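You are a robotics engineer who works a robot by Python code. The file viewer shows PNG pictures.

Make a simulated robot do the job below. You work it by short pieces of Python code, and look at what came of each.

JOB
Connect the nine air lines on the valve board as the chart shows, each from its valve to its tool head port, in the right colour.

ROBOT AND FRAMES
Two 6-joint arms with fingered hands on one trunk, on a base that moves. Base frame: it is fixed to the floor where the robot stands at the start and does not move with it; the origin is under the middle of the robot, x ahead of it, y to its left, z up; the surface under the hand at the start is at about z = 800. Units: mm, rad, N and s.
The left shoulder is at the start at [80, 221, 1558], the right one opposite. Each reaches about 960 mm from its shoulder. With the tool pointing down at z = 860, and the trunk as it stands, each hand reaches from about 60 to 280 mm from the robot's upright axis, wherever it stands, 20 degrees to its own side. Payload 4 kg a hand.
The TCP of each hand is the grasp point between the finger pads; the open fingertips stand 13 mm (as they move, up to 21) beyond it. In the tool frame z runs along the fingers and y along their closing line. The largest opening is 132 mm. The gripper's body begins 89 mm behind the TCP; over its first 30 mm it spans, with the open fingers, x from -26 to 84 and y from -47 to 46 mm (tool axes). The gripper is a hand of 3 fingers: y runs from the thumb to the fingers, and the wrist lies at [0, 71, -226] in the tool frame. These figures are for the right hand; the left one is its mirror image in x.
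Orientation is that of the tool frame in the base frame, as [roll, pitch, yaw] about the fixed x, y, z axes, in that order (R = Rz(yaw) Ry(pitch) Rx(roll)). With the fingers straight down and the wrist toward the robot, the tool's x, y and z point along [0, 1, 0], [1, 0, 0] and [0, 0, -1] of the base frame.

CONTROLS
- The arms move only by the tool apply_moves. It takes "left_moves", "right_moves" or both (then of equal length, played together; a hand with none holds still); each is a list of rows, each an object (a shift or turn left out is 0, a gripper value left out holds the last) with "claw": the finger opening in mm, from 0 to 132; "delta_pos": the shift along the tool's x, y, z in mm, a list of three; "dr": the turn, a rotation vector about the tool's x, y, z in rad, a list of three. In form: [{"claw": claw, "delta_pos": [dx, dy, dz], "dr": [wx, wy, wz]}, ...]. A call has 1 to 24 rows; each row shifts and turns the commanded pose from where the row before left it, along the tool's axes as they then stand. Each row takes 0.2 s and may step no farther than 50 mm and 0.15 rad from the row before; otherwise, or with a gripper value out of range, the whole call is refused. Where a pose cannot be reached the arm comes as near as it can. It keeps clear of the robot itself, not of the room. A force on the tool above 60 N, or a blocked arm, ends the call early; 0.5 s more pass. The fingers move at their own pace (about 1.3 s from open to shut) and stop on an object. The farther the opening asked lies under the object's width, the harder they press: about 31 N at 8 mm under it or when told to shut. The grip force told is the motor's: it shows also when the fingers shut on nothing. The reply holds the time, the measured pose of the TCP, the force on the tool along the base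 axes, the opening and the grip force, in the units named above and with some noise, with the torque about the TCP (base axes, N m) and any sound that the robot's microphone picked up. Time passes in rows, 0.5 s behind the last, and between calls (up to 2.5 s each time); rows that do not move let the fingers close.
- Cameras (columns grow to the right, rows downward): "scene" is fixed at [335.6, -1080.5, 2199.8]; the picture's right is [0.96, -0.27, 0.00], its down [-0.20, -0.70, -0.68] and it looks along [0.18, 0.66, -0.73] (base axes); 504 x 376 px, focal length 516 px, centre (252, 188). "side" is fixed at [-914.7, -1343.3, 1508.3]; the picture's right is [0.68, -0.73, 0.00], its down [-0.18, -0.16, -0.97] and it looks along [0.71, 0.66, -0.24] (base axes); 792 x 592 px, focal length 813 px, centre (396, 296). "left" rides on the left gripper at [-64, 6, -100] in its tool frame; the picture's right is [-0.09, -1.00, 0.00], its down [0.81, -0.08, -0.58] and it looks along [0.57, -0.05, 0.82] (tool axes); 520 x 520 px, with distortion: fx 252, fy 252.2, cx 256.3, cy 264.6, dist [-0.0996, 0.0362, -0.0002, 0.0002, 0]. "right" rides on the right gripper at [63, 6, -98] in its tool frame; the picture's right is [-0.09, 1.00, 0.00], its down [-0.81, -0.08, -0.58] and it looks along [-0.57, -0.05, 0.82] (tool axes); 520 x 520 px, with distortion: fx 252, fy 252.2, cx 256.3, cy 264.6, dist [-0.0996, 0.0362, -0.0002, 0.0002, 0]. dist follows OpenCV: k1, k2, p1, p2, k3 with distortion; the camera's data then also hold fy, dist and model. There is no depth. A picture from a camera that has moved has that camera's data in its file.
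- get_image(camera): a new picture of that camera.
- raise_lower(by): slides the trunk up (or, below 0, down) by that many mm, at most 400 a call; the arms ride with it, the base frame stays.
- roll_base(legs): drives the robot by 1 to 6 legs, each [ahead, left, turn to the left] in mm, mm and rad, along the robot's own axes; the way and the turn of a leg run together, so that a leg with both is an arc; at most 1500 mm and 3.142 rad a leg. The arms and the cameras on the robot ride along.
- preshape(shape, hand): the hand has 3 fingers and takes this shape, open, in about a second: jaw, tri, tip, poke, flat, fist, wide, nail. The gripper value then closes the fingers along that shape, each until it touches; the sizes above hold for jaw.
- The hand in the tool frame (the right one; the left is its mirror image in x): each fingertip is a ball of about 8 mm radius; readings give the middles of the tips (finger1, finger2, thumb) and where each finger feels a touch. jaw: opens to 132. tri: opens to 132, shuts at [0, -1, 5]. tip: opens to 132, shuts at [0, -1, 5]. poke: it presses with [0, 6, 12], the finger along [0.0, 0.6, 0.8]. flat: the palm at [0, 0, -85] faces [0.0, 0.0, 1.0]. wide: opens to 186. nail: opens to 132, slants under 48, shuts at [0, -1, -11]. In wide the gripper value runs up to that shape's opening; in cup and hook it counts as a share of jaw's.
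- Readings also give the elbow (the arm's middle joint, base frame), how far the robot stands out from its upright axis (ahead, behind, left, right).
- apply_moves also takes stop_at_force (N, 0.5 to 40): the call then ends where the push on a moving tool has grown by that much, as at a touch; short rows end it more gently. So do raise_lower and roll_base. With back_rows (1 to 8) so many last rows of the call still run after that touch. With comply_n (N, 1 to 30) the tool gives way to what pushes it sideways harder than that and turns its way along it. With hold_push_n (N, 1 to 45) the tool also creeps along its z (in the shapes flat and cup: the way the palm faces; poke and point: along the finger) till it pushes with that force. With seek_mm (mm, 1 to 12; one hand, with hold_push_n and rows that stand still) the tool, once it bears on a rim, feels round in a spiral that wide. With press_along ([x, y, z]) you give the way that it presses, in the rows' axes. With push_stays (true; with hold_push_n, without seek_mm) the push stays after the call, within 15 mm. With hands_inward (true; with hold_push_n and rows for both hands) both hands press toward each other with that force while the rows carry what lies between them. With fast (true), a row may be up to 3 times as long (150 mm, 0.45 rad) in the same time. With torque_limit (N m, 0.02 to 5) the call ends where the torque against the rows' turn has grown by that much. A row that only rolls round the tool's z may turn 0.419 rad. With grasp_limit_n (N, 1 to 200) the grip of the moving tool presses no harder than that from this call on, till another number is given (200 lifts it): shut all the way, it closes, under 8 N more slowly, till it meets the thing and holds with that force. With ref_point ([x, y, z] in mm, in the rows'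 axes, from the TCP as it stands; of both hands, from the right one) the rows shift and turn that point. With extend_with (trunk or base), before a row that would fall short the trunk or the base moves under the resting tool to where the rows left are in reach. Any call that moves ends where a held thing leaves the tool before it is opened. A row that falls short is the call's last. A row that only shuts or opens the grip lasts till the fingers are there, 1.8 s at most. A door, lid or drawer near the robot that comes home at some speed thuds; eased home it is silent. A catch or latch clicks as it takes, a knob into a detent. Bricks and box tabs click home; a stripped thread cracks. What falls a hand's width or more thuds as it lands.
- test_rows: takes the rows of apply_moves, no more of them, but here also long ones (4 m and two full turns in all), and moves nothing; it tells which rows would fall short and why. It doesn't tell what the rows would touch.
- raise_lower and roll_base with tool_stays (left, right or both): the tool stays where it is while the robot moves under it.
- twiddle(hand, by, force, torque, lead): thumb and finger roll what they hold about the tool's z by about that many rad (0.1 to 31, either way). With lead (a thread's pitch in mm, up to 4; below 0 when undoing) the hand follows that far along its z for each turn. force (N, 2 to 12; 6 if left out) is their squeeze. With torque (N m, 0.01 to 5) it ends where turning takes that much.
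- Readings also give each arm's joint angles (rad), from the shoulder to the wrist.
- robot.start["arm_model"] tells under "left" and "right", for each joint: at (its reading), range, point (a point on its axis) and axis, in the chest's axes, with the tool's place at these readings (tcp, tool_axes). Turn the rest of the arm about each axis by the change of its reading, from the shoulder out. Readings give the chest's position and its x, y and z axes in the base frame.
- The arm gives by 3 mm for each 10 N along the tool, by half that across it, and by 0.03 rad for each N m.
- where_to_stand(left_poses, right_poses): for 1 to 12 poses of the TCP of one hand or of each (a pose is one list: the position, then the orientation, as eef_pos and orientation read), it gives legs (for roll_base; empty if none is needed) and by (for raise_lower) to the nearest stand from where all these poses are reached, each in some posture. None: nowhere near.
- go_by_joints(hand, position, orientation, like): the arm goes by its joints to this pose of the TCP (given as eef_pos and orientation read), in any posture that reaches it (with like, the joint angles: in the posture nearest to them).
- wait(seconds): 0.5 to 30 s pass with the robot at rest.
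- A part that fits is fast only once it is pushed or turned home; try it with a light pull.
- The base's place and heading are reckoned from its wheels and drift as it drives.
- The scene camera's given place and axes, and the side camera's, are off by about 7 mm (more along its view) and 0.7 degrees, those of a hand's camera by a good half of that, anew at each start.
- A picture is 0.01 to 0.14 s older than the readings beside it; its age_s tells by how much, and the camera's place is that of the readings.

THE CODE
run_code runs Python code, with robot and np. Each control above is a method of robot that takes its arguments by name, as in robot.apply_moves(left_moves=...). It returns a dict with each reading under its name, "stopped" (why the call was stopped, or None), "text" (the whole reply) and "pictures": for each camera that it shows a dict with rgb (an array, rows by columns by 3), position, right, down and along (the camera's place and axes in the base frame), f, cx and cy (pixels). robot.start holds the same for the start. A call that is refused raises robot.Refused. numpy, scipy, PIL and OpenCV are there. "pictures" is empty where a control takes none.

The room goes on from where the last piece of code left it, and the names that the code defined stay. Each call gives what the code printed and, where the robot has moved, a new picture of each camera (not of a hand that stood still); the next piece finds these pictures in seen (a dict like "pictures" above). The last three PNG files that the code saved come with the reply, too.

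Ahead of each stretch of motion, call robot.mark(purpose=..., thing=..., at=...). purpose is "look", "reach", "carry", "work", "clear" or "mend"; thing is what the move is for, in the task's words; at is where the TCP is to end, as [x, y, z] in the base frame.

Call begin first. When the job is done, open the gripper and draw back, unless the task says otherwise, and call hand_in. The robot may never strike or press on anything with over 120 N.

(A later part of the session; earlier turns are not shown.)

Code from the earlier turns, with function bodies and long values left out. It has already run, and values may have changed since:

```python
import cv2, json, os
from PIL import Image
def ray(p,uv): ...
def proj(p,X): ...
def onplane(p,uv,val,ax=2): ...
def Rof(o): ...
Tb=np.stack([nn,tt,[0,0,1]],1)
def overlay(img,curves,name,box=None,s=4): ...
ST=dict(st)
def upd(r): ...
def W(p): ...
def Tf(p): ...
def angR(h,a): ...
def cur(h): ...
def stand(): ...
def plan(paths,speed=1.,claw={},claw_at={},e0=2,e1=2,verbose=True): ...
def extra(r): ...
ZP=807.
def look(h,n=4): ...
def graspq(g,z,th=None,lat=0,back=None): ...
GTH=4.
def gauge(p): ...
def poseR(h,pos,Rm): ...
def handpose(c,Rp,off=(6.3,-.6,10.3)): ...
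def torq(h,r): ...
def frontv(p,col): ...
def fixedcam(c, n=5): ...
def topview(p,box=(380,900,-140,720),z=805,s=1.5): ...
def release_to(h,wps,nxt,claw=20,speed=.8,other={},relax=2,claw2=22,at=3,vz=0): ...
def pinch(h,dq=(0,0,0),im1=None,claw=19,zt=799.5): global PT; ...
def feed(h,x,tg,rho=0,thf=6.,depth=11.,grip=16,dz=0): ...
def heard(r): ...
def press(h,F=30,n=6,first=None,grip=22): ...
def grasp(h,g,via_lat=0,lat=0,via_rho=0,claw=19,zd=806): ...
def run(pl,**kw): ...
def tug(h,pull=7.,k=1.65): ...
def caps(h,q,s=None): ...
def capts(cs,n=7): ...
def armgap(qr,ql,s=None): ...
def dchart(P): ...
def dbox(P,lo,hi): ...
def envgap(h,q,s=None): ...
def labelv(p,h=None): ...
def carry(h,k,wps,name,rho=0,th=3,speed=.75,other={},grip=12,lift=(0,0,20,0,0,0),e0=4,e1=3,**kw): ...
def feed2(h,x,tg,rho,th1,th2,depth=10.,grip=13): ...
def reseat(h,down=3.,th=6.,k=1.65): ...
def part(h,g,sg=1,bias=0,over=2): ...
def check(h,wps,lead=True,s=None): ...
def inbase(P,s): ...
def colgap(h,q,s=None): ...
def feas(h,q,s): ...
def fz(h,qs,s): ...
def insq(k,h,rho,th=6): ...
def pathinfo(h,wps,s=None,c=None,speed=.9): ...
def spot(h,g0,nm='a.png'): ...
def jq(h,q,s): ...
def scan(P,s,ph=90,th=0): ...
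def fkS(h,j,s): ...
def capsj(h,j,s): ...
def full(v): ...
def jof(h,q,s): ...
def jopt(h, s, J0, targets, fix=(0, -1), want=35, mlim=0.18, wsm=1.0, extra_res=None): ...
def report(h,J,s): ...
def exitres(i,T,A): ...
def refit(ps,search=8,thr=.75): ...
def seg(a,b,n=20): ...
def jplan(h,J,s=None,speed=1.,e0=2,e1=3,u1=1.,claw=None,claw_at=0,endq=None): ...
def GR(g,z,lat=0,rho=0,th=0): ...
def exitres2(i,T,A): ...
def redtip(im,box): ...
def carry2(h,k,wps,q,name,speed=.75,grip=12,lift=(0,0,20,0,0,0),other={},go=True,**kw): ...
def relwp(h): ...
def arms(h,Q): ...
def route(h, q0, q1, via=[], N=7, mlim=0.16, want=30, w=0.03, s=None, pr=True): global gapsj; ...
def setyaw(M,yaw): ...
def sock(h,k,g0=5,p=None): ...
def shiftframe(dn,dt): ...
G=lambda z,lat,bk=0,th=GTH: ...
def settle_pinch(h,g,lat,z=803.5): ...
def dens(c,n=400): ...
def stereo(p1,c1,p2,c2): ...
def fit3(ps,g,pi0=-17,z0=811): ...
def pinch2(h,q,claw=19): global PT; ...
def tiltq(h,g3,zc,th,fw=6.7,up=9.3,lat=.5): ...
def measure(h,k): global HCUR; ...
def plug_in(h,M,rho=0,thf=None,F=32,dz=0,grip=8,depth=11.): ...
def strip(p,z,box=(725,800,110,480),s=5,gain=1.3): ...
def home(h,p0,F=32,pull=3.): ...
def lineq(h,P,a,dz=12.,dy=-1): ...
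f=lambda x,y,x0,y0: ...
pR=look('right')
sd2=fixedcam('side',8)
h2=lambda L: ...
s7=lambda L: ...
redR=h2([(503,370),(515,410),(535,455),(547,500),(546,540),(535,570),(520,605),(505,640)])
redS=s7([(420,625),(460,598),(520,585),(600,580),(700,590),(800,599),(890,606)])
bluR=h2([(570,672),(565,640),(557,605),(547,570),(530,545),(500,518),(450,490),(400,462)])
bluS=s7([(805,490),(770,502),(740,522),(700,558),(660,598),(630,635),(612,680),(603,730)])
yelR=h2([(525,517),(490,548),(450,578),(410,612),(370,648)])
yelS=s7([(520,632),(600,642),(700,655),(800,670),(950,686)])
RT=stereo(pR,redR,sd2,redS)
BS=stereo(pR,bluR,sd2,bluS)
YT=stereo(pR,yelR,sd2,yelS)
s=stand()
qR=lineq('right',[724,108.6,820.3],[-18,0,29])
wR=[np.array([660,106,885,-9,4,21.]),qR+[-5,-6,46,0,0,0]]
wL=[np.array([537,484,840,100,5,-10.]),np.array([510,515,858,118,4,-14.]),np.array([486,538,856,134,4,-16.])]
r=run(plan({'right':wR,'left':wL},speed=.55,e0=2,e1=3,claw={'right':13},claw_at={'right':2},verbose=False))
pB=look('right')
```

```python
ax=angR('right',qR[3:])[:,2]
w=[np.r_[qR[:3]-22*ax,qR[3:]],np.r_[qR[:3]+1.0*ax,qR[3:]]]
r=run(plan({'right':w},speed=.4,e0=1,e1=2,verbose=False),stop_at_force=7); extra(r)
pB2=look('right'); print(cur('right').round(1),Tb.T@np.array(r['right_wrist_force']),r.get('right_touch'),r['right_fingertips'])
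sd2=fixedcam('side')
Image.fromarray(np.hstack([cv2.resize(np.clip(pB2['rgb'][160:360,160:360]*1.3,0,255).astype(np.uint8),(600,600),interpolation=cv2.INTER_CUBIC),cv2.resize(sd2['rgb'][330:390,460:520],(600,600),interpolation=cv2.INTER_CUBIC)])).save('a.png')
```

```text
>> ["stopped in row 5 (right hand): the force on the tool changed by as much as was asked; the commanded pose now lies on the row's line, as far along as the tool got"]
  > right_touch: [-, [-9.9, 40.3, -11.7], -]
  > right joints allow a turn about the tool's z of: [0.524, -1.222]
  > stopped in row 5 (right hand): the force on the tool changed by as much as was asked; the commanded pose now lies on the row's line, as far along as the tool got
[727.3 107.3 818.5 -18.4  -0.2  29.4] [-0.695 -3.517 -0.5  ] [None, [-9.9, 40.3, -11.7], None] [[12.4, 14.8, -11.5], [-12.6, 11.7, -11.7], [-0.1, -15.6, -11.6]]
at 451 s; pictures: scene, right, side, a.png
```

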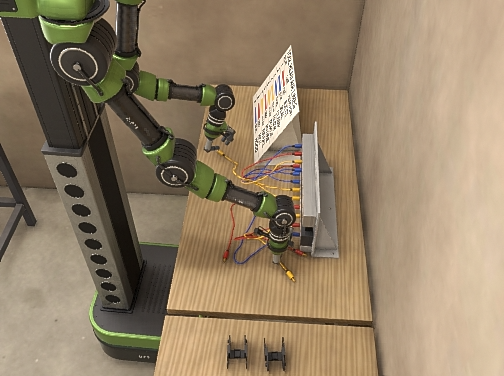

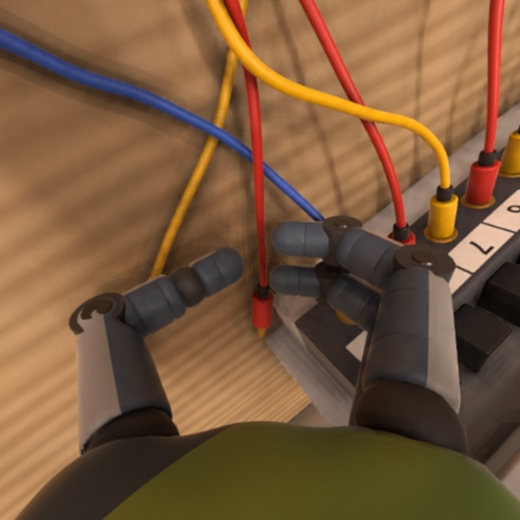

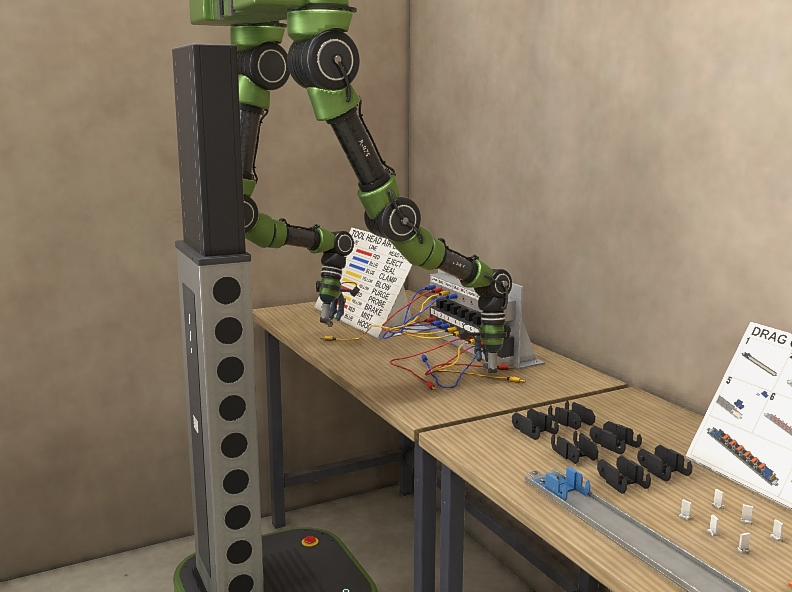

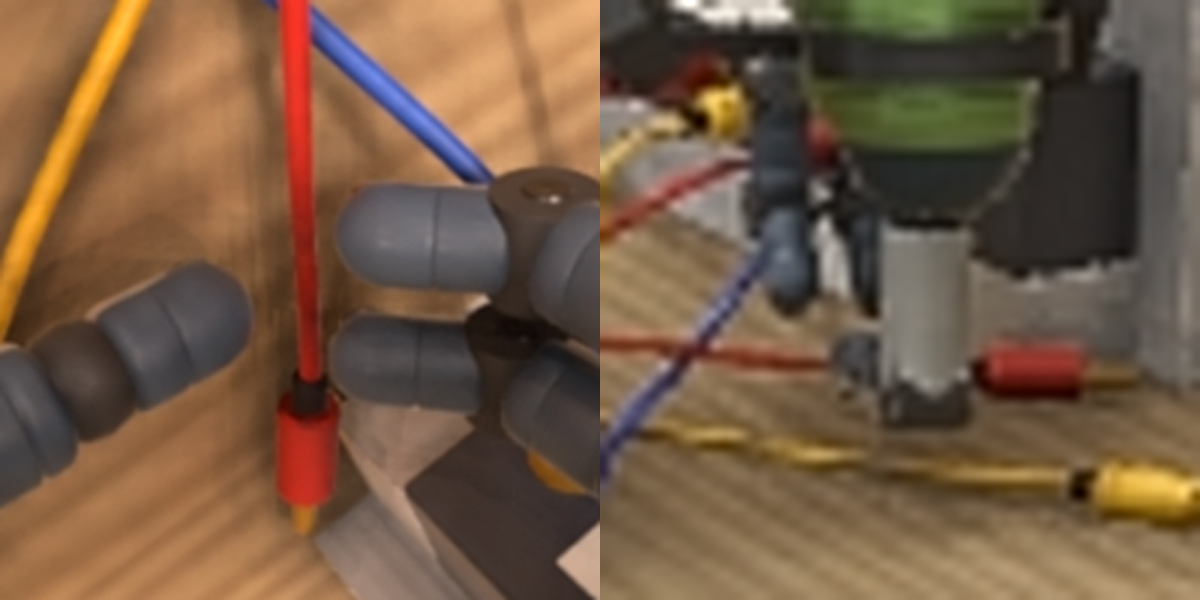

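```python
qR=lineq('right',[709,113.6,822.6],[-18,-3,29]); print(feas('right',qR,stand()))
ax=angR('right',qR[3:])[:,2]
w=[np.r_[qR[:3]-11*ax+[1,-1,0],qR[3:]],np.r_[qR[:3]+2.0*ax,qR[3:]]]
robot.mark(purpose='reach',thing='red air line from valve 8, whose plug lies on the base plate',at=W(qR[:3]).tolist())
r=run(plan({'right':w},speed=.35,e0=1,e1=2,verbose=False),stop_at_force=7); extra(r)
pB2=look('right'); print(cur('right').round(1),w[-1].round(1),Tb.T@np.array(r['right_wrist_force']),r.get('right_touch'),r['right_fingertips'])
sd2=fixedcam('side')
Image.fromarray(np.hstack([cv2.resize(np.clip(pB2['rgb'][160:360,160:360]*1.3,0,255).astype(np.uint8),(600,600),interpolation=cv2.INTER_CUBIC),cv2.resize(sd2['rgb'][330:390,460:520],(600,600),interpolation=cv2.INTER_CUBIC)])).save('a.png')
```

```text
(np.float64(0.38), 41, 182)
  >> ["stopped in row 4 (right hand): the force on the tool changed by as much as was asked; the commanded pose now lies on the row's line, as far along as the tool got"]
  > right joints allow a turn about the tool's z of: [0.524, -1.396]
  > stopped in row 4 (right hand): the force on the tool changed by as much as was asked; the commanded pose now lies on the row's line, as far along as the tool got
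[712.5 120.4 816.6 -18.   -2.4  29.6] [710.7 121.1 810.9 -18.   -3.   29. ] [ 0.408 -3.032  5.3  ] None [[12.1, 14.9, -11.0], [-12.2, 13.8, -11.3], [-0.1, -15.6, -11.6]]
at 453 s; pictures: scene, right, side, a.png
```

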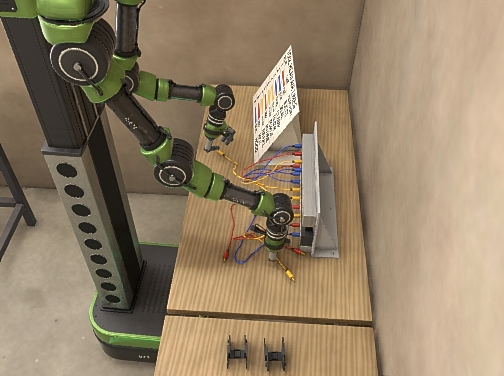

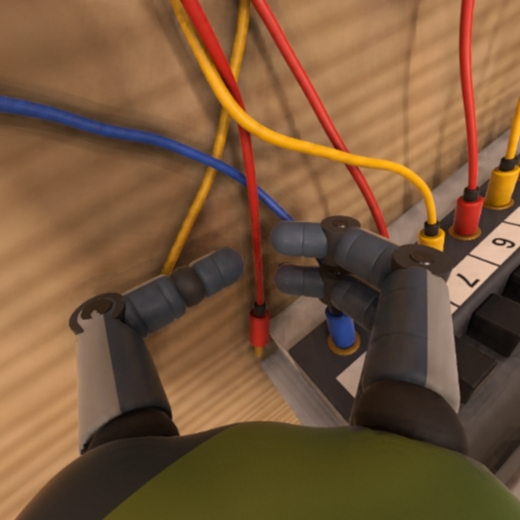

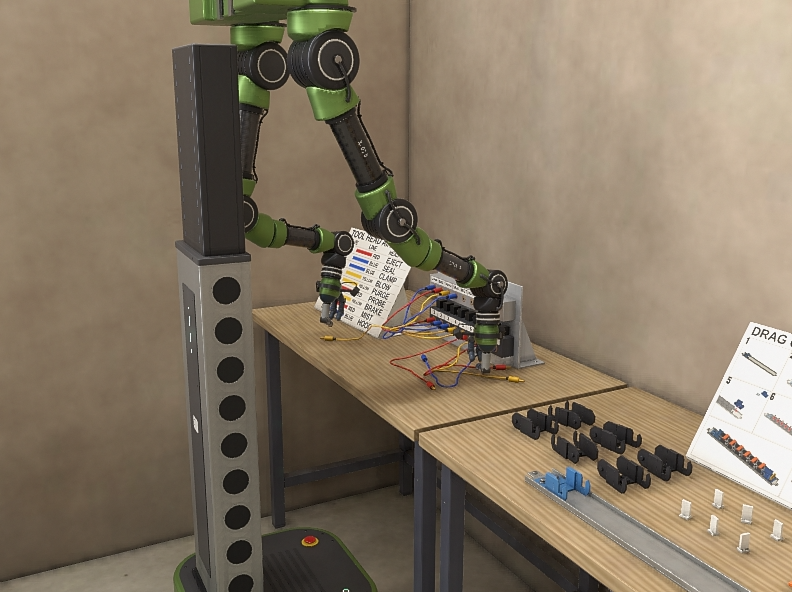

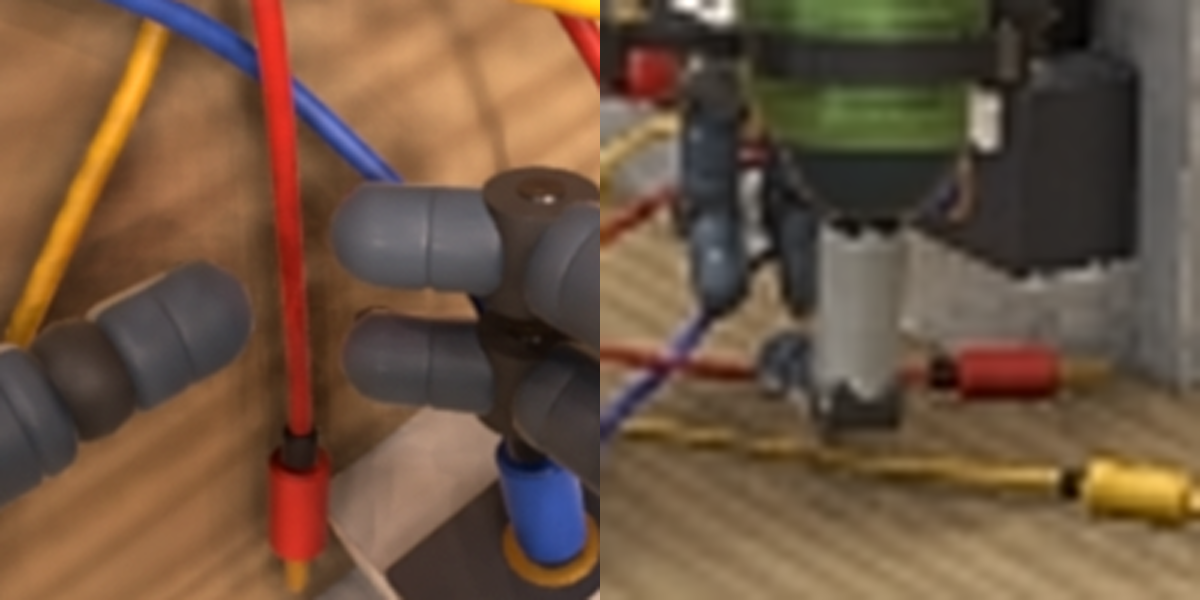

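```python
z3=lambda L:[(160+x/3-.33,160+y/3-.33) for x,y in L]
s10=lambda L:[(460+(x-600)/10-.45,330+y/10-.45) for x,y in L]
rr=z3([(265,10),(277,100),(286,190),(293,280),(298,360),(301,425),(299,505)])
rs=s10([(520,345),(600,352),(680,362),(750,370),(900,374),(940,374),(1010,372),(1060,372)])
L=stereo(pB2,rr,sd2,rs); Rm=Rof(ST['right_orientation']); P0=np.array(ST['right_eef_pos'])
for x in L: print(x,(Rm.T@(W(x[:3])-P0)).round(1))
for c_ in ST['right_fingertips']+[[0,-42,-28],[0,-40,-14]]: print(Tf(P0+Rm@np.array(c_)).round(1))
```

```text
[670.5 130.7 822.5   0.2] [43.3  0.1 -4.8]
[683.8 128.1 819.6   0. ] [29.7  0.1 -2.1]
[699.2 124.5 816.4   0.1] [13.8 -0.3  0.7]
[717.1 119.6 813.3   0.1] [-4.8 -1.1  3. ]
[734.5 113.6 811.8   0.1] [-23.2  -2.1   3.4]
[750.2 107.7 811.    0. ] [-40.   -3.2   3. ]
[769.6  98.1 811.3   0.2] [-61.3  -5.7   0.3]
[703.7 131.  834. ]
[726.6 122.9 832.8]
[707.1 101.9 819. ]
[698.   72.2 820.3]
[700.1  80.6 809.1]
at 453 s; pictures: none, as the robot has not moved
```

```python
r=upd(robot.wait(seconds=.5)); print(Tb.T@np.array(r['right_wrist_force']),torq('right',r)); print([l for l in r['text'].split('\n') if 'right' in l and ('force' in l or 'ft' in l or 'torque' in l)])
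```

```text
[ 1.288 -2.518  5.2  ] [ 0.14 -0.08 -0.07]
['right_wrist_force: [0.4, -2.8, 5.2]', 'right_mean force: [0.06, -2.68, 4.75]', 'right_ft_torque: [0.11, -0.12, -0.07]', 'right_gripper_force: 0.0']
at 454 s; pictures: scene, side
```

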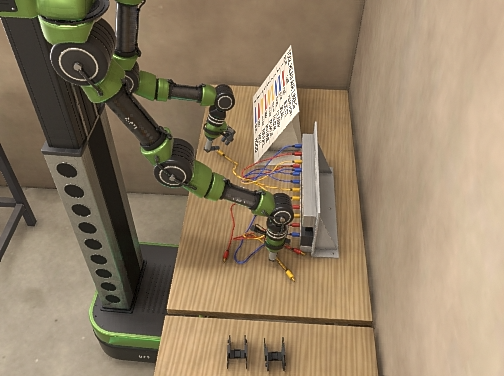

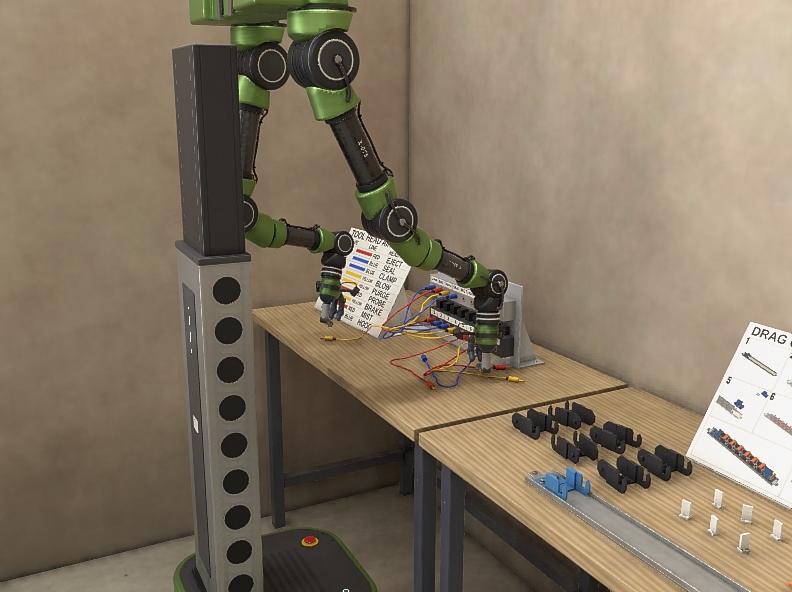

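```python
c=cur('right'); ax=angR('right',c[3:])[:,2]
w=[np.r_[c[:3]-30*ax,c[3:]],np.r_[c[:3]-68*ax+[8,0,4],-18,0,24]]
robot.mark(purpose='mend',thing='red air line from valve 8: take it with straight fingers',at=W(w[-1][:3]).tolist())
r=run(plan({'right':w},speed=.7,e0=1,e1=2,verbose=False)); extra(r)
r=upd(robot.preshape(shape='jaw',hand='right')); extra(r)
r=upd(robot.apply_moves(right_moves=[{'claw':14}])); print(r['right_fingertips'],r['right_grip_width'])
pB=look('right'); sd2=fixedcam('side'); print(cur('right').round(1))
Image.fromarray(np.hstack([cv2.resize(np.clip(pB['rgb'][110:410,110:410]*1.3,0,255).astype(np.uint8),(750,750),interpolation=cv2.INTER_CUBIC),cv2.resize(sd2['rgb'][315:390,450:525],(750,750),interpolation=cv2.INTER_CUBIC)])).save('a.png')
```

```text
> right joints allow a turn about the tool's z of: [4.538, -1.571]
[[12.5, 15.1, 4.4], [-12.3, 15.1, 4.5], [0.3, -15.7, 4.0]] 13.8
[707.3  88.7 879.6 -18.2  -0.5  23.6]
at 459 s; pictures: scene, right, side, a.png
```

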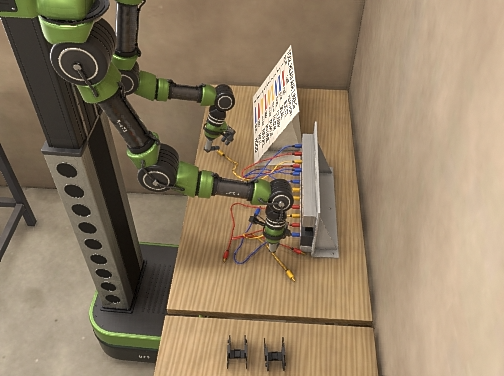

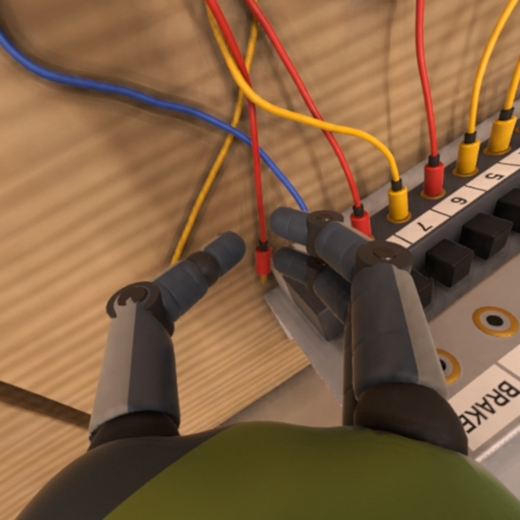

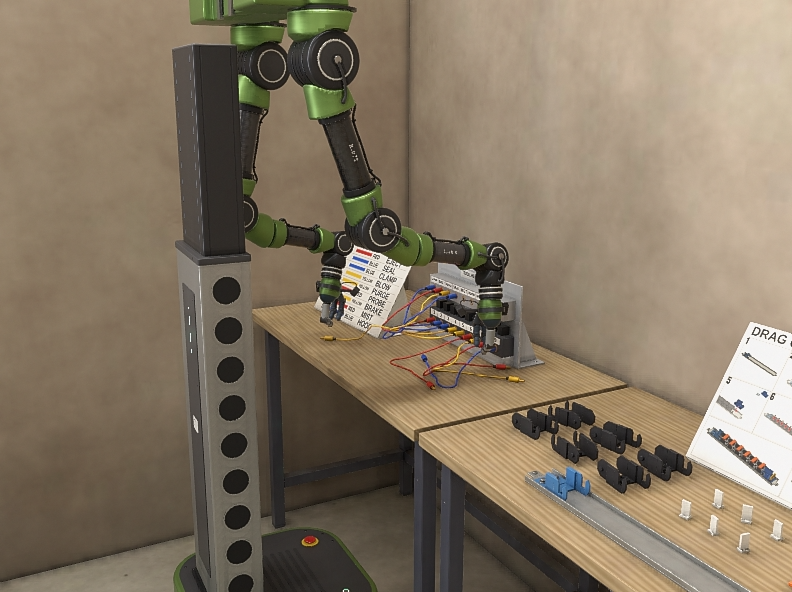

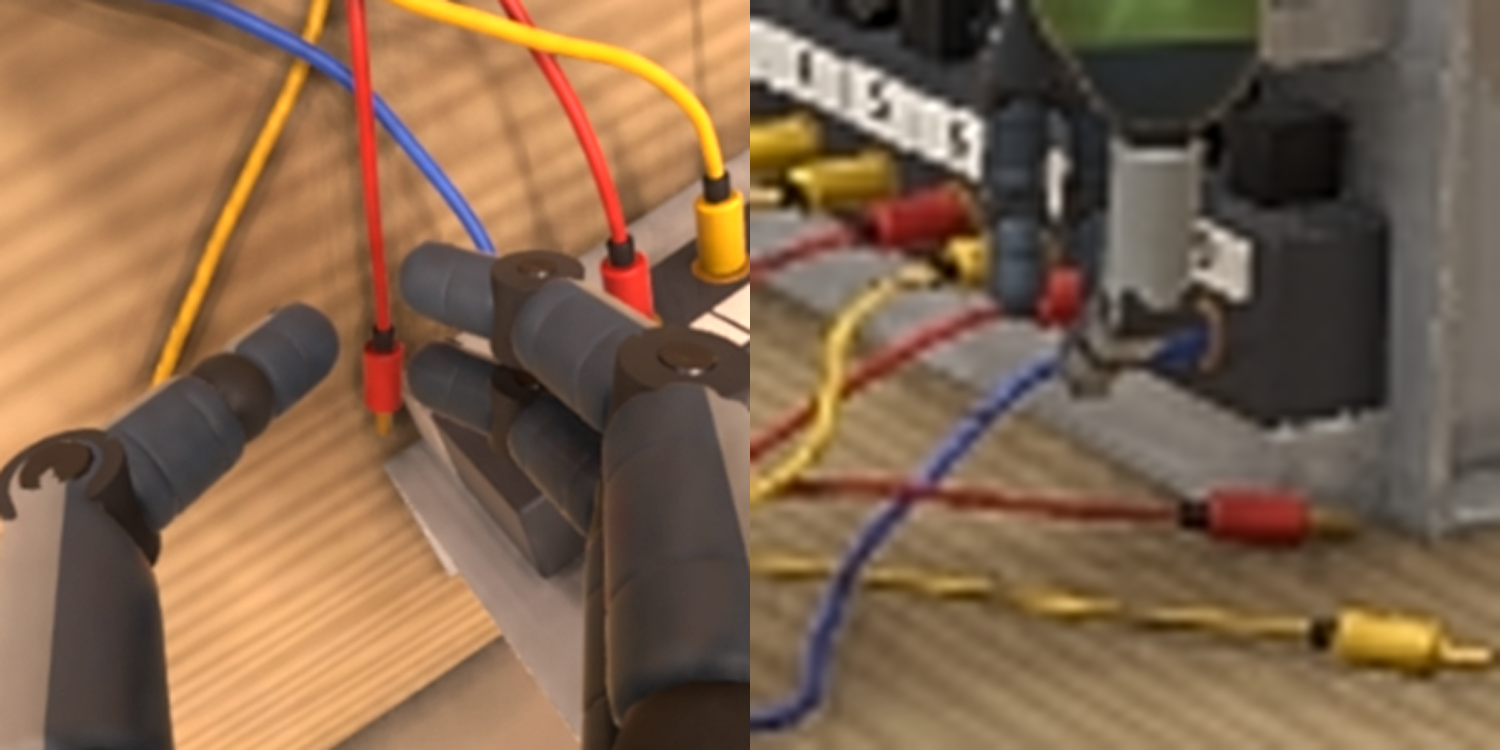

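```python
Rm=Rof(ST['right_orientation']); P0=np.array(ST['right_eef_pos'])
def onx(p,uv,x):
    o,d=ray(p,uv); o=Rm.T@(o-P0); d=Rm.T@d; return (o+d*(x-o[0])/d[0]).round(1)
print('tip',onx(pB,(284,222),12.5),'j1',onx(pB,(325,218),21),'j2',onx(pB,(384,252),23),'thumb',onx(pB,(232,245),0),onx(pB,(203,266),0),onx(pB,(132,295),10))
z25=lambda L:[(110+x/2.5-.3,110+y/2.5-.3) for x,y in L]
s10=lambda L:[(450+(x-750)/10-.45,315+y/10-.45) for x,y in L]
RT=stereo(pB,z25([(357,10),(363,100),(370,180),(377,260),(382,325),(383,378)]),sd2,s10([(700,485),(790,487),(900,493),(1000,503),(1100,512),(1180,515),(1260,518),(1310,520)])); print(RT)
BS=stereo(pB,z25([(300,47),(350,80),(400,130),(440,180),(470,220),(487,248)]),sd2,s10([(815,680),(830,610),(870,540),(915,487),(960,437),(1010,392),(1060,362),(1110,348)])); print(BS)
```

```text
tip [12.5 13.6  1.5] j1 [ 21.   29.2 -15.2] j2 [ 23.   40.5 -45.5] thumb [  0.  -14.1   5.5] [  0.  -26.8 -11.6] [ 10.  -46.8 -40.8]
[[661.3 130.6 827.6   0.1]
 [680.9 124.3 825.4   0.1]
 [701.8 118.5 821.8   0.1]
 [726.9 111.6 817.4   0. ]
 [750.1 104.5 814.7   0.2]
 [770.1  96.7 813.2   0. ]]
[[665.7 119.3 809.3   0. ]
 [677.9 126.3 815.2   0.1]
 [693.1 130.7 824.7   0.2]
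 [706.7 132.5 834.6   0.1]
 [718.  133.9 841.3   0.1]
 [725.8 134.3 845.2   0.1]]
at 459 s; pictures: none, as the robot has not moved
```

```python
qR=lineq('right',[729,110.8,817.2],[-17,-2,36],dz=-3.5,dy=0.); print(qR.round(1),feas('right',qR,stand()))
ax=angR('right',qR[3:])[:,2]
w=[np.r_[qR[:3]-32*ax,qR[3:]],np.r_[qR[:3]-14*ax,qR[3:]],qR]
pathinfo('right',w,speed=.4)
robot.mark(purpose='reach',thing='red air line from valve 8, whose plug lies beside the board',at=W(qR[:3]).tolist())
r=run(plan({'right':w},speed=.4,e0=1,e1=2,claw={'right':10.5},verbose=False),stop_at_force=6); extra(r)
pB2=look('right'); print(cur('right').round(1),Tb.T@np.array(r['right_wrist_force']),torq('right',r),r.get('right_touch'),r['right_fingertips'])
sd2=fixedcam('side')
Image.fromarray(np.hstack([cv2.resize(np.clip(pB2['rgb'][160:360,160:360]*1.3,0,255).astype(np.uint8),(600,600),interpolation=cv2.INTER_CUBIC),cv2.resize(sd2['rgb'][330:390,460:520],(600,600),interpolation=cv2.INTER_CUBIC)])).save('a.png')
```

```text
[728.5 108.8 820.  -17.   -2.   36. ] (np.float64(0.33), 27, 185)
margin [0.54, 0.57, 0.61, 0.67, 0.57, 0.46, 0.38, 0.33]
env [43, 42, 39, 36, 32, 29, 27, 27]
col [176, 176, 177, 179, 182, 183, 184, 185]
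  > right_touch: [-, [-14.8, 35.4, -6.3], -]
  > right joints allow a turn about the tool's z of: [0.349, -1.222]
[733.1 108.4 820.7 -17.   -1.8  36. ] [-0.287 -3.165  1.1  ] [ 0.09 -0.02 -0.04] [None, [-14.8, 35.4, -6.3], None] [[12.0, 12.9, 6.0], [-11.9, 11.9, 5.2], [0.2, -13.1, 4.0]]
at 462 s; pictures: scene, right, side, a.png
```

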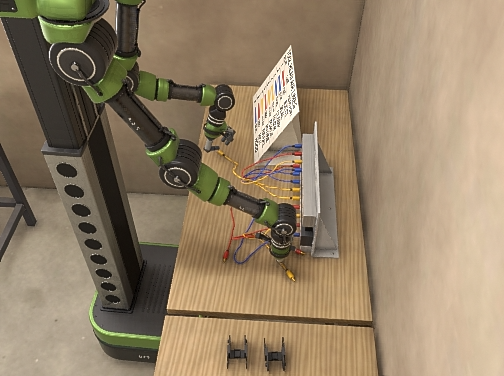

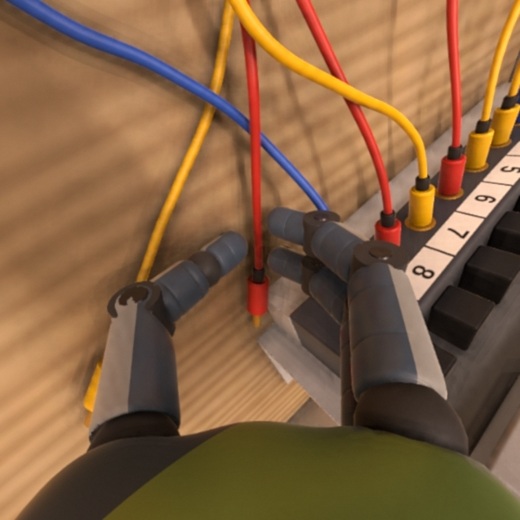

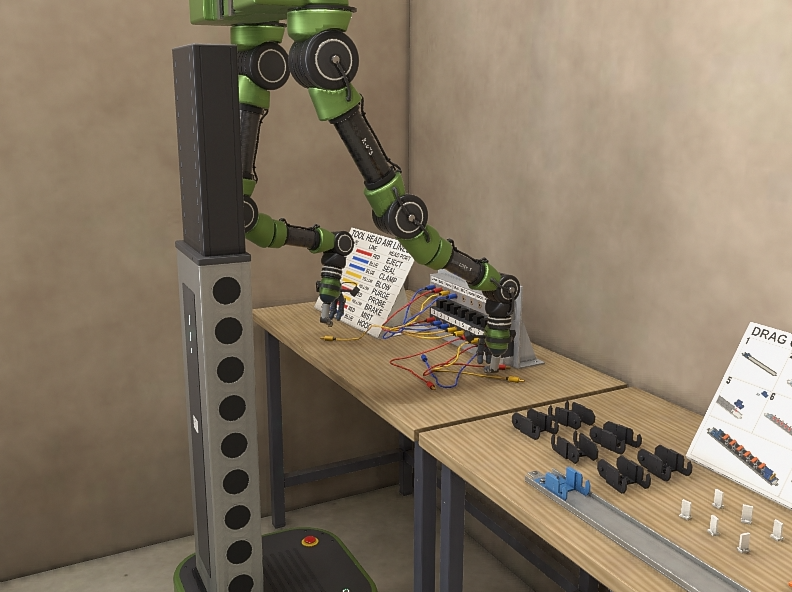

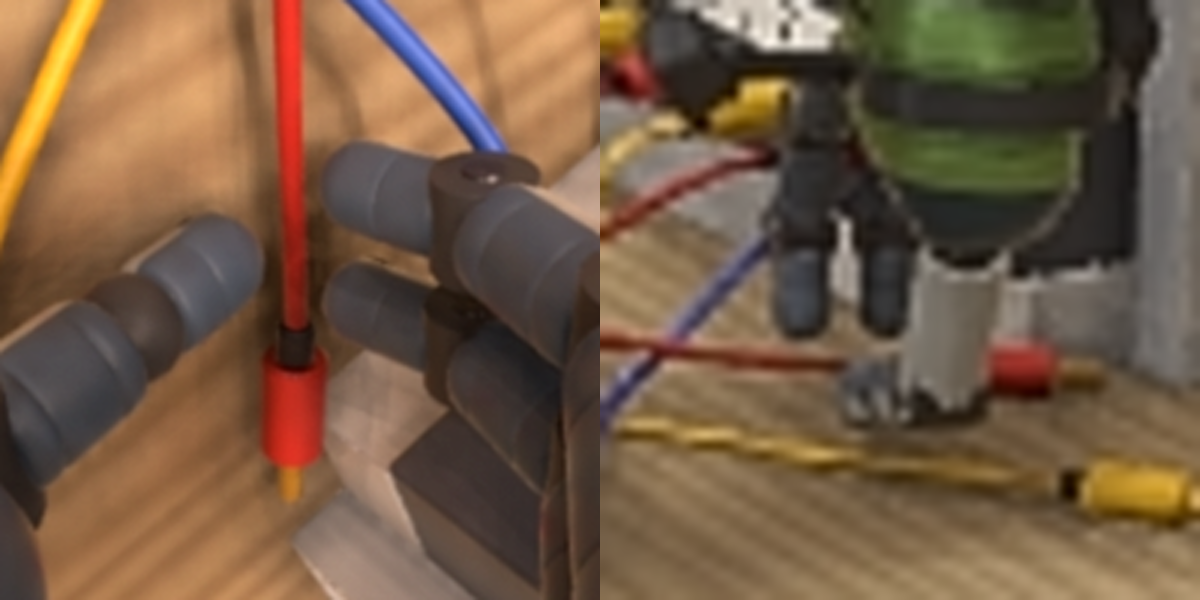

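```python
c=cur('right')
wps=[np.array(x,float) for x in ([722,92,836,-24,2,33],[690,52,848,-55,5,20],[648,30,836,-85,6,8],[632,26,818,-92,4,2])]
Q=pathinfo('right',wps,speed=.5)
Image.fromarray(topview(pR,(500,820,-100,300),z=806,s=2.5)).save('a.png')
```

```text
margin [0.38, 0.48, 0.58, 0.65, 0.7, 0.68, 0.65, 0.61, 0.57, 0.53, 0.49, 0.46, 0.42, 0.39, 0.36, 0.33, 0.3, 0.28, 0.26, 0.23, 0.22, 0.21, 0.22, 0.22]
env [24, 27, 31, 35, 37, 39, 40, 42, 43, 45, 47, 49, 52, 55, 59, 62, 67, 71, 76, 82, 78, 71, 65, 63]
col [183, 181, 179, 176, 175, 174, 173, 172, 172, 171, 171, 171, 171, 172, 172, 172, 173, 173, 174, 175, 176, 178, 179, 180]
at 462 s; pictures: a.png
```

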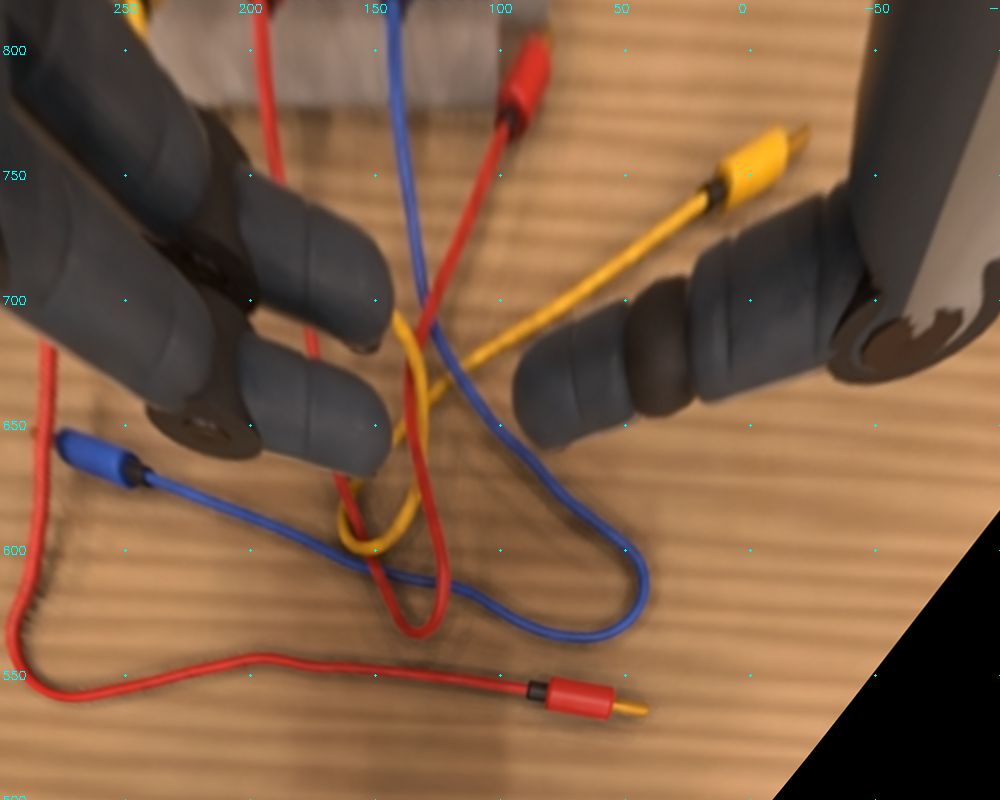

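```python
r=upd(robot.apply_moves(right_moves=[{'claw':0,'delta_pos':[1,-1.5,1]},{}],grasp_limit_n=7)); print(r['right_grip_width'],r['right_fingertips'],r.get('right_touch'),Tb.T@np.array(r['right_wrist_force']))
wps=[np.array(x,float) for x in ([722,92,836,-24,2,33],[692,50,848,-54,5,20],[654,24,836,-80,5,8],[640,18,817,-86,3,2])]
robot.mark(purpose='mend',thing='red air line from valve 8: lay its plug where it can be taken',at=W(wps[-1][:3]).tolist())
r=run(plan({'right':wps},speed=.6,e0=3,e1=3,verbose=False)); extra(r)
pB=look('right'); print(cur('right').round(1),Tb.T@np.array(r['right_wrist_force']),r['right_fingertips'])
sd2=fixedcam('side'); sc=fixedcam('scene')
Image.fromarray(np.hstack([cv2.resize(sc['rgb'][180:310,200:330],(650,650),interpolation=cv2.INTER_CUBIC),cv2.resize(sd2['rgb'][290:420,405:535],(650,650),interpolation=cv2.INTER_CUBIC)])).save('a.png')
```

```text
0.0 [[12.3, 4.9, 7.3], [-12.4, 5.7, 6.1], [-0.5, -8.0, 5.0]] None [-0.068  0.505  0.   ]
  > right joints allow a turn about the tool's z of: [3.142, -2.793]
[637.3  16.4 817.  -86.    2.8   1.8] [ 0.665 -0.089  0.7  ] [[12.2, 2.5, 5.9], [-12.6, 2.4, 5.7], [-0.2, -4.1, 4.3]]
at 468 s; pictures: scene, right, side, a.png
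```

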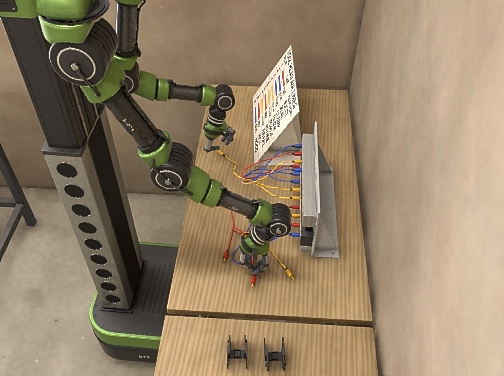

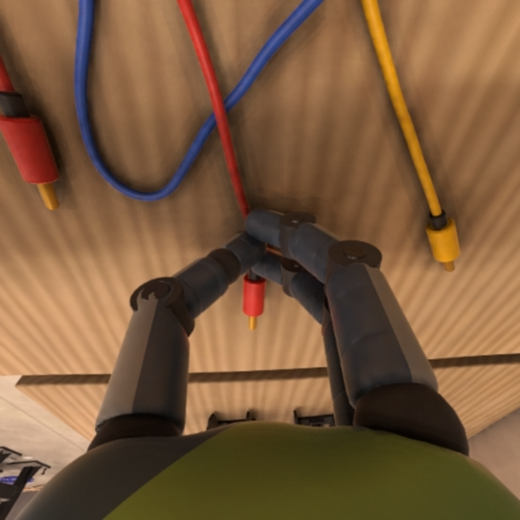

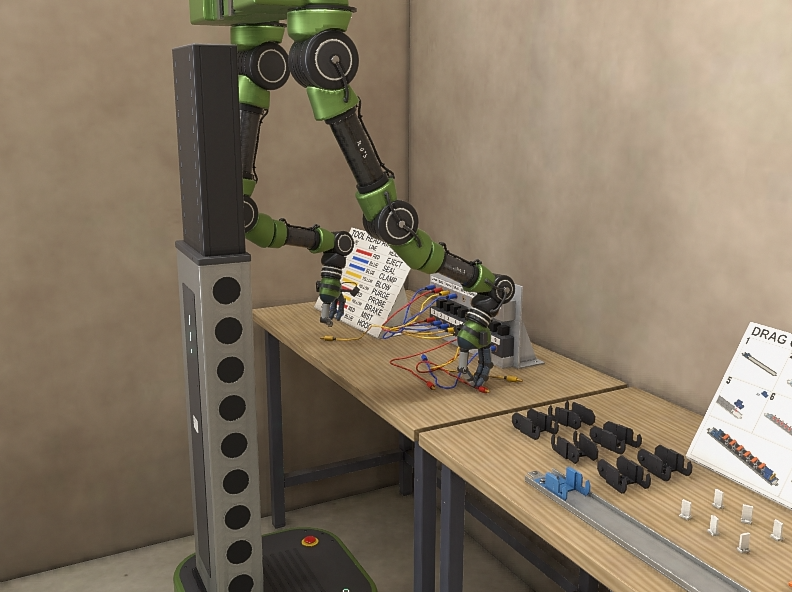

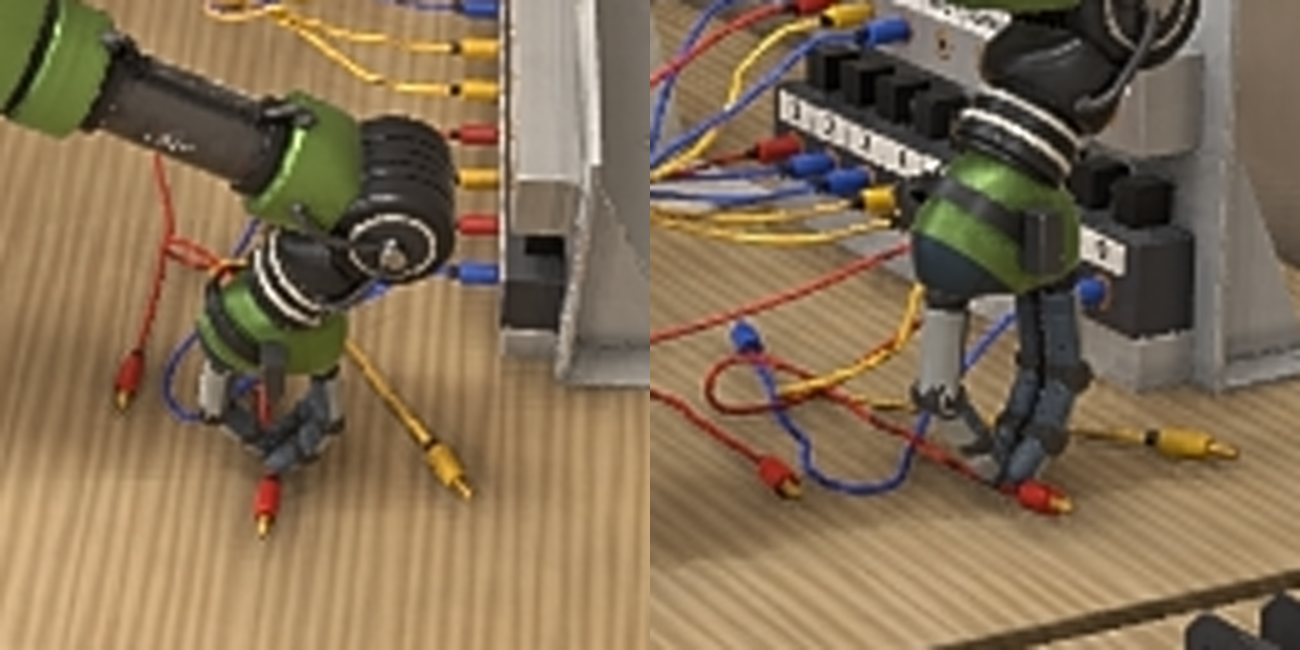

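```python
print(Tf(onplane(pB,(254,297),807)).round(1),Tf(onplane(pB,(443,240),807)).round(1))
for u in ((370,0),(385,60),(405,120),(425,180),(436,212)): print(Tf(onplane(pB,u,806)).round(1))
s=stand()
for zc in (1577,1550,1515):
    s2=(s[0],s[1],s[2],zc); print(zc)
    for g in ((748,8,-55),(735,-10,-65),(720,-20,-72),(705,-25,-80),(700,-20,-60),(640,-25,-85)):
        q=graspq(np.array([g[0],g[1],ZP,g[2]]),800,th=GTH); print('  ',g,feas('right',q,s2),envgap('right',q,s2),feas('right',q+[0,0,50,0,0,0],s2))
    print('  tail',[feas('right',lineq('right',[705,62,808],[-60,0,rho],dz=-2,dy=0),s2) for rho in (0,10,20)])
```

```text
[633.4 -28.9 807. ] [745.9   9.2 807. ]
[678.4 108.5 806. ]
[688.2  92.7 806. ]
[702.5  72.  806. ]
[721.4  45.1 806. ]
[734.6  27.1 806. ]
1577
   (748, 8, -55) (-1, -999, -999) (-999, 'ik', '') (-1, -999, -999)
   (735, -10, -65) (-1, -999, -999) (-999, 'ik', '') (-1, -999, -999)
   (720, -20, -72) (-1, -999, -999) (-999, 'ik', '') (-1, -999, -999)
   (705, -25, -80) (-1, -999, -999) (-999, 'ik', '') (np.float64(0.04), 35, 189)
   (700, -20, -60) (-1, -999, -999) (-999, 'ik', '') (np.float64(0.3), 40, 187)
   (640, -25, -85) (np.float64(0.16), 61, 187) (61, 'wrist', 'blocks') (np.float64(0.11), 84, 182)
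  tail [(-1, -999, -999), (np.float64(0.17), 20, 186), (np.float64(0.48), 32, 180)]
1550
   (748, 8, -55) (-1, -999, -999) (-999, 'ik', '') (np.float64(0.11), 3, 176)
   (735, -10, -65) (-1, -999, -999) (-999, 'ik', '') (np.float64(0.17), 8, 176)
   (720, -20, -72) (-1, -999, -999) (-999, 'ik', '') (np.float64(0.21), 21, 176)
   (705, -25, -80) (-1, -999, -999) (-999, 'ik', '') (np.float64(0.15), 34, 176)
   (700, -20, -60) (np.float64(0.01), 16, 176) (16, 'wrist', 'blocks') (np.float64(0.18), 39, 175)
   (640, -25, -85) (np.float64(0.21), 61, 175) (61, 'wrist', 'blocks') (np.float64(0.01), 84, 173)
  tail [(-1, -999, -999), (np.float64(0.38), 20, 174), (np.float64(0.47), 32, 171)]
1515
   (748, 8, -55) (-1, -999, -999) (-999, 'ik', '') (np.float64(0.16), 2, 164)
   (735, -10, -65) (-1, -999, -999) (-999, 'ik', '') (np.float64(0.1), 7, 164)
   (720, -20, -72) (np.float64(0.1), 8, 164) (8, 'wrist', 'plate') (np.float64(0.05), 20, 164)
   (705, -25, -80) (np.float64(0.22), 22, 164) (22, 'wrist', 'plate') (np.float64(0.0), 33, 164)
   (700, -20, -60) (np.float64(0.24), 15, 164) (15, 'wrist', 'blocks') (np.float64(0.06), 38, 164)
   (640, -25, -85) (np.float64(0.07), 61, 164) (61, 'wrist', 'blocks') (np.float64(-0.11), 83, 163)
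  tail [(np.float64(0.19), -2, 164), (np.float64(0.23), 20, 164), (np.float64(0.34), 32, 162)]
at 468 s; pictures: none, as the robot has not moved
```

```python
for zc in (1535,1515,1500):
    s2=(s[0],s[1],s[2],zc); print(zc)
    for rho,th in ((5,4),(8,4),(10,4),(8,0),(8,8),(12,4)):
        q=graspq(np.array([746,9,ZP,-55]),803,th=th); q[5]=rho; print('  ',rho,th,feas('right',q,s2),envgap('right',q,s2)[1:],feas('right',q+[0,0,45,0,0,0],s2))
    for g in ((712,-16,-66),(700,-22,-70),(690,-26,-74)):
        q=graspq(np.array([g[0],g[1],ZP,g[2]]),800,th=GTH); print('  ',g,feas('right',q,s2),feas('right',q+[0,0,25,0,0,0],s2))
    print('  left',feas('left',cur('left'),s2))
```

```text
1535
   5 4 (np.float64(-0.02), -2, 170) ('wrist', 'blocks') (np.float64(0.25), 17, 170)
   8 4 (np.float64(0.2), 6, 170) ('wrist', 'blocks') (np.float64(0.27), 27, 170)
   10 4 (np.float64(0.28), 12, 170) ('wrist', 'blocks') (np.float64(0.28), 34, 170)
   8 0 (np.float64(0.07), 8, 170) ('wrist', 'plate') (np.float64(0.27), 23, 170)
   8 8 (np.float64(0.27), 4, 170) ('wrist', 'blocks') (np.float64(0.28), 30, 170)
   12 4 (np.float64(0.35), 18, 170) ('wrist', 'blocks') (np.float64(0.3), 36, 170)
   (712, -16, -66) (np.float64(-0.06), 9, 170) (np.float64(0.24), 16, 170)
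   (700, -22, -70) (np.float64(0.13), 19, 170) (np.float64(0.2), 27, 170)
   (690, -26, -74) (np.float64(0.21), 28, 170) (np.float64(0.16), 36, 170)
  left (np.float64(0.19), 105, 39)
1515
   5 4 (np.float64(0.27), -3, 164) ('wrist', 'blocks') (np.float64(0.18), 17, 164)
   8 4 (np.float64(0.37), 5, 164) ('wrist', 'blocks') (np.float64(0.2), 26, 164)
   10 4 (np.float64(0.38), 12, 164) ('wrist', 'blocks') (np.float64(0.21), 33, 164)
   8 0 (np.float64(0.31), 7, 164) ('wrist', 'plate') (np.float64(0.19), 23, 164)
   8 8 (np.float64(0.37), 3, 164) ('wrist', 'blocks') (np.float64(0.21), 30, 164)
   12 4 (np.float64(0.39), 18, 164) ('wrist', 'blocks') (np.float64(0.23), 36, 164)
   (712, -16, -66) (np.float64(0.26), 8, 164) (np.float64(0.14), 15, 164)
   (700, -22, -70) (np.float64(0.22), 19, 164) (np.float64(0.11), 27, 164)
   (690, -26, -74) (np.float64(0.19), 28, 164) (np.float64(0.08), 36, 164)
  left (np.float64(0.13), 105, 36)
1500
   5 4 (np.float64(0.3), -4, 160) ('wrist', 'blocks') (np.float64(0.13), 16, 160)
   8 4 (np.float64(0.31), 5, 160) ('wrist', 'blocks') (np.float64(0.15), 26, 160)
   10 4 (np.float64(0.32), 11, 160) ('wrist', 'blocks') (np.float64(0.17), 33, 160)
   8 0 (np.float64(0.31), 7, 160) ('wrist', 'plate') (np.float64(0.14), 22, 160)
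   8 8 (np.float64(0.31), 3, 160) ('wrist', 'blocks') (np.float64(0.16), 30, 160)
   12 4 (np.float64(0.34), 18, 160) ('wrist', 'blocks') (np.float64(0.18), 36, 160)
   (712, -16, -66) (np.float64(0.19), 8, 160) (np.float64(0.09), 15, 160)
   (700, -22, -70) (np.float64(0.15), 19, 160) (np.float64(0.05), 26, 160)
   (690, -26, -74) (np.float64(0.12), 28, 160) (np.float64(0.03), 36, 160)
  left (np.float64(0.09), 105, 35)
at 468 s; pictures: none, as the robot has not moved
```

```python
wps=[np.array(x,float) for x in ([642,16,845,-82,3,5],[690,14,888,-68,4,10],[728,14,912,-55,4,13])]
Q=pathinfo('right',wps,speed=.7)
F=np.array([feas('right',q,stand()) for q in Q],float)
if F[:,0].min()>.03:
    robot.mark(purpose='reach',thing='yellow air line from valve 7: its free plug',at=W([742,15,803]).tolist())
    r=run(plan({'right':wps},speed=.7,e0=2,e1=2,verbose=False)); extra(r)
    r=upd(robot.preshape(shape='nail',hand='right')); extra(r)
    r=upd(robot.apply_moves(right_moves=[{'claw':20}]))
    r=upd(robot.raise_lower(by=-52,tool_stays='left')); extra(r); print(stand(),cur('left').round(1))
    g,p=spot('right',(746,9,-55))
```

```text
margin [0.2, 0.16, 0.14, 0.15, 0.16, 0.18, 0.2, 0.21]
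env [70, 85, 84, 70, 58, 48, 43, 41]
col [179, 176, 176, 177, 178, 179, 179, 180]
  > right joints allow a turn about the tool's z of: [3.665, -2.269]
(np.float64(184.93856384102997), np.float64(272.1569379793891), np.float64(-0.043003208010790994), np.float64(1525.7)) [487.6 536.3 856.9 133.9   3.9 -16.2]
hand [728.2  17.1 860.2 -54.7   4.4  13.2] plug [743.4  19.9 807.  -56.1] 0.21 71
at 475 s; pictures: scene, right, side, a.png
```

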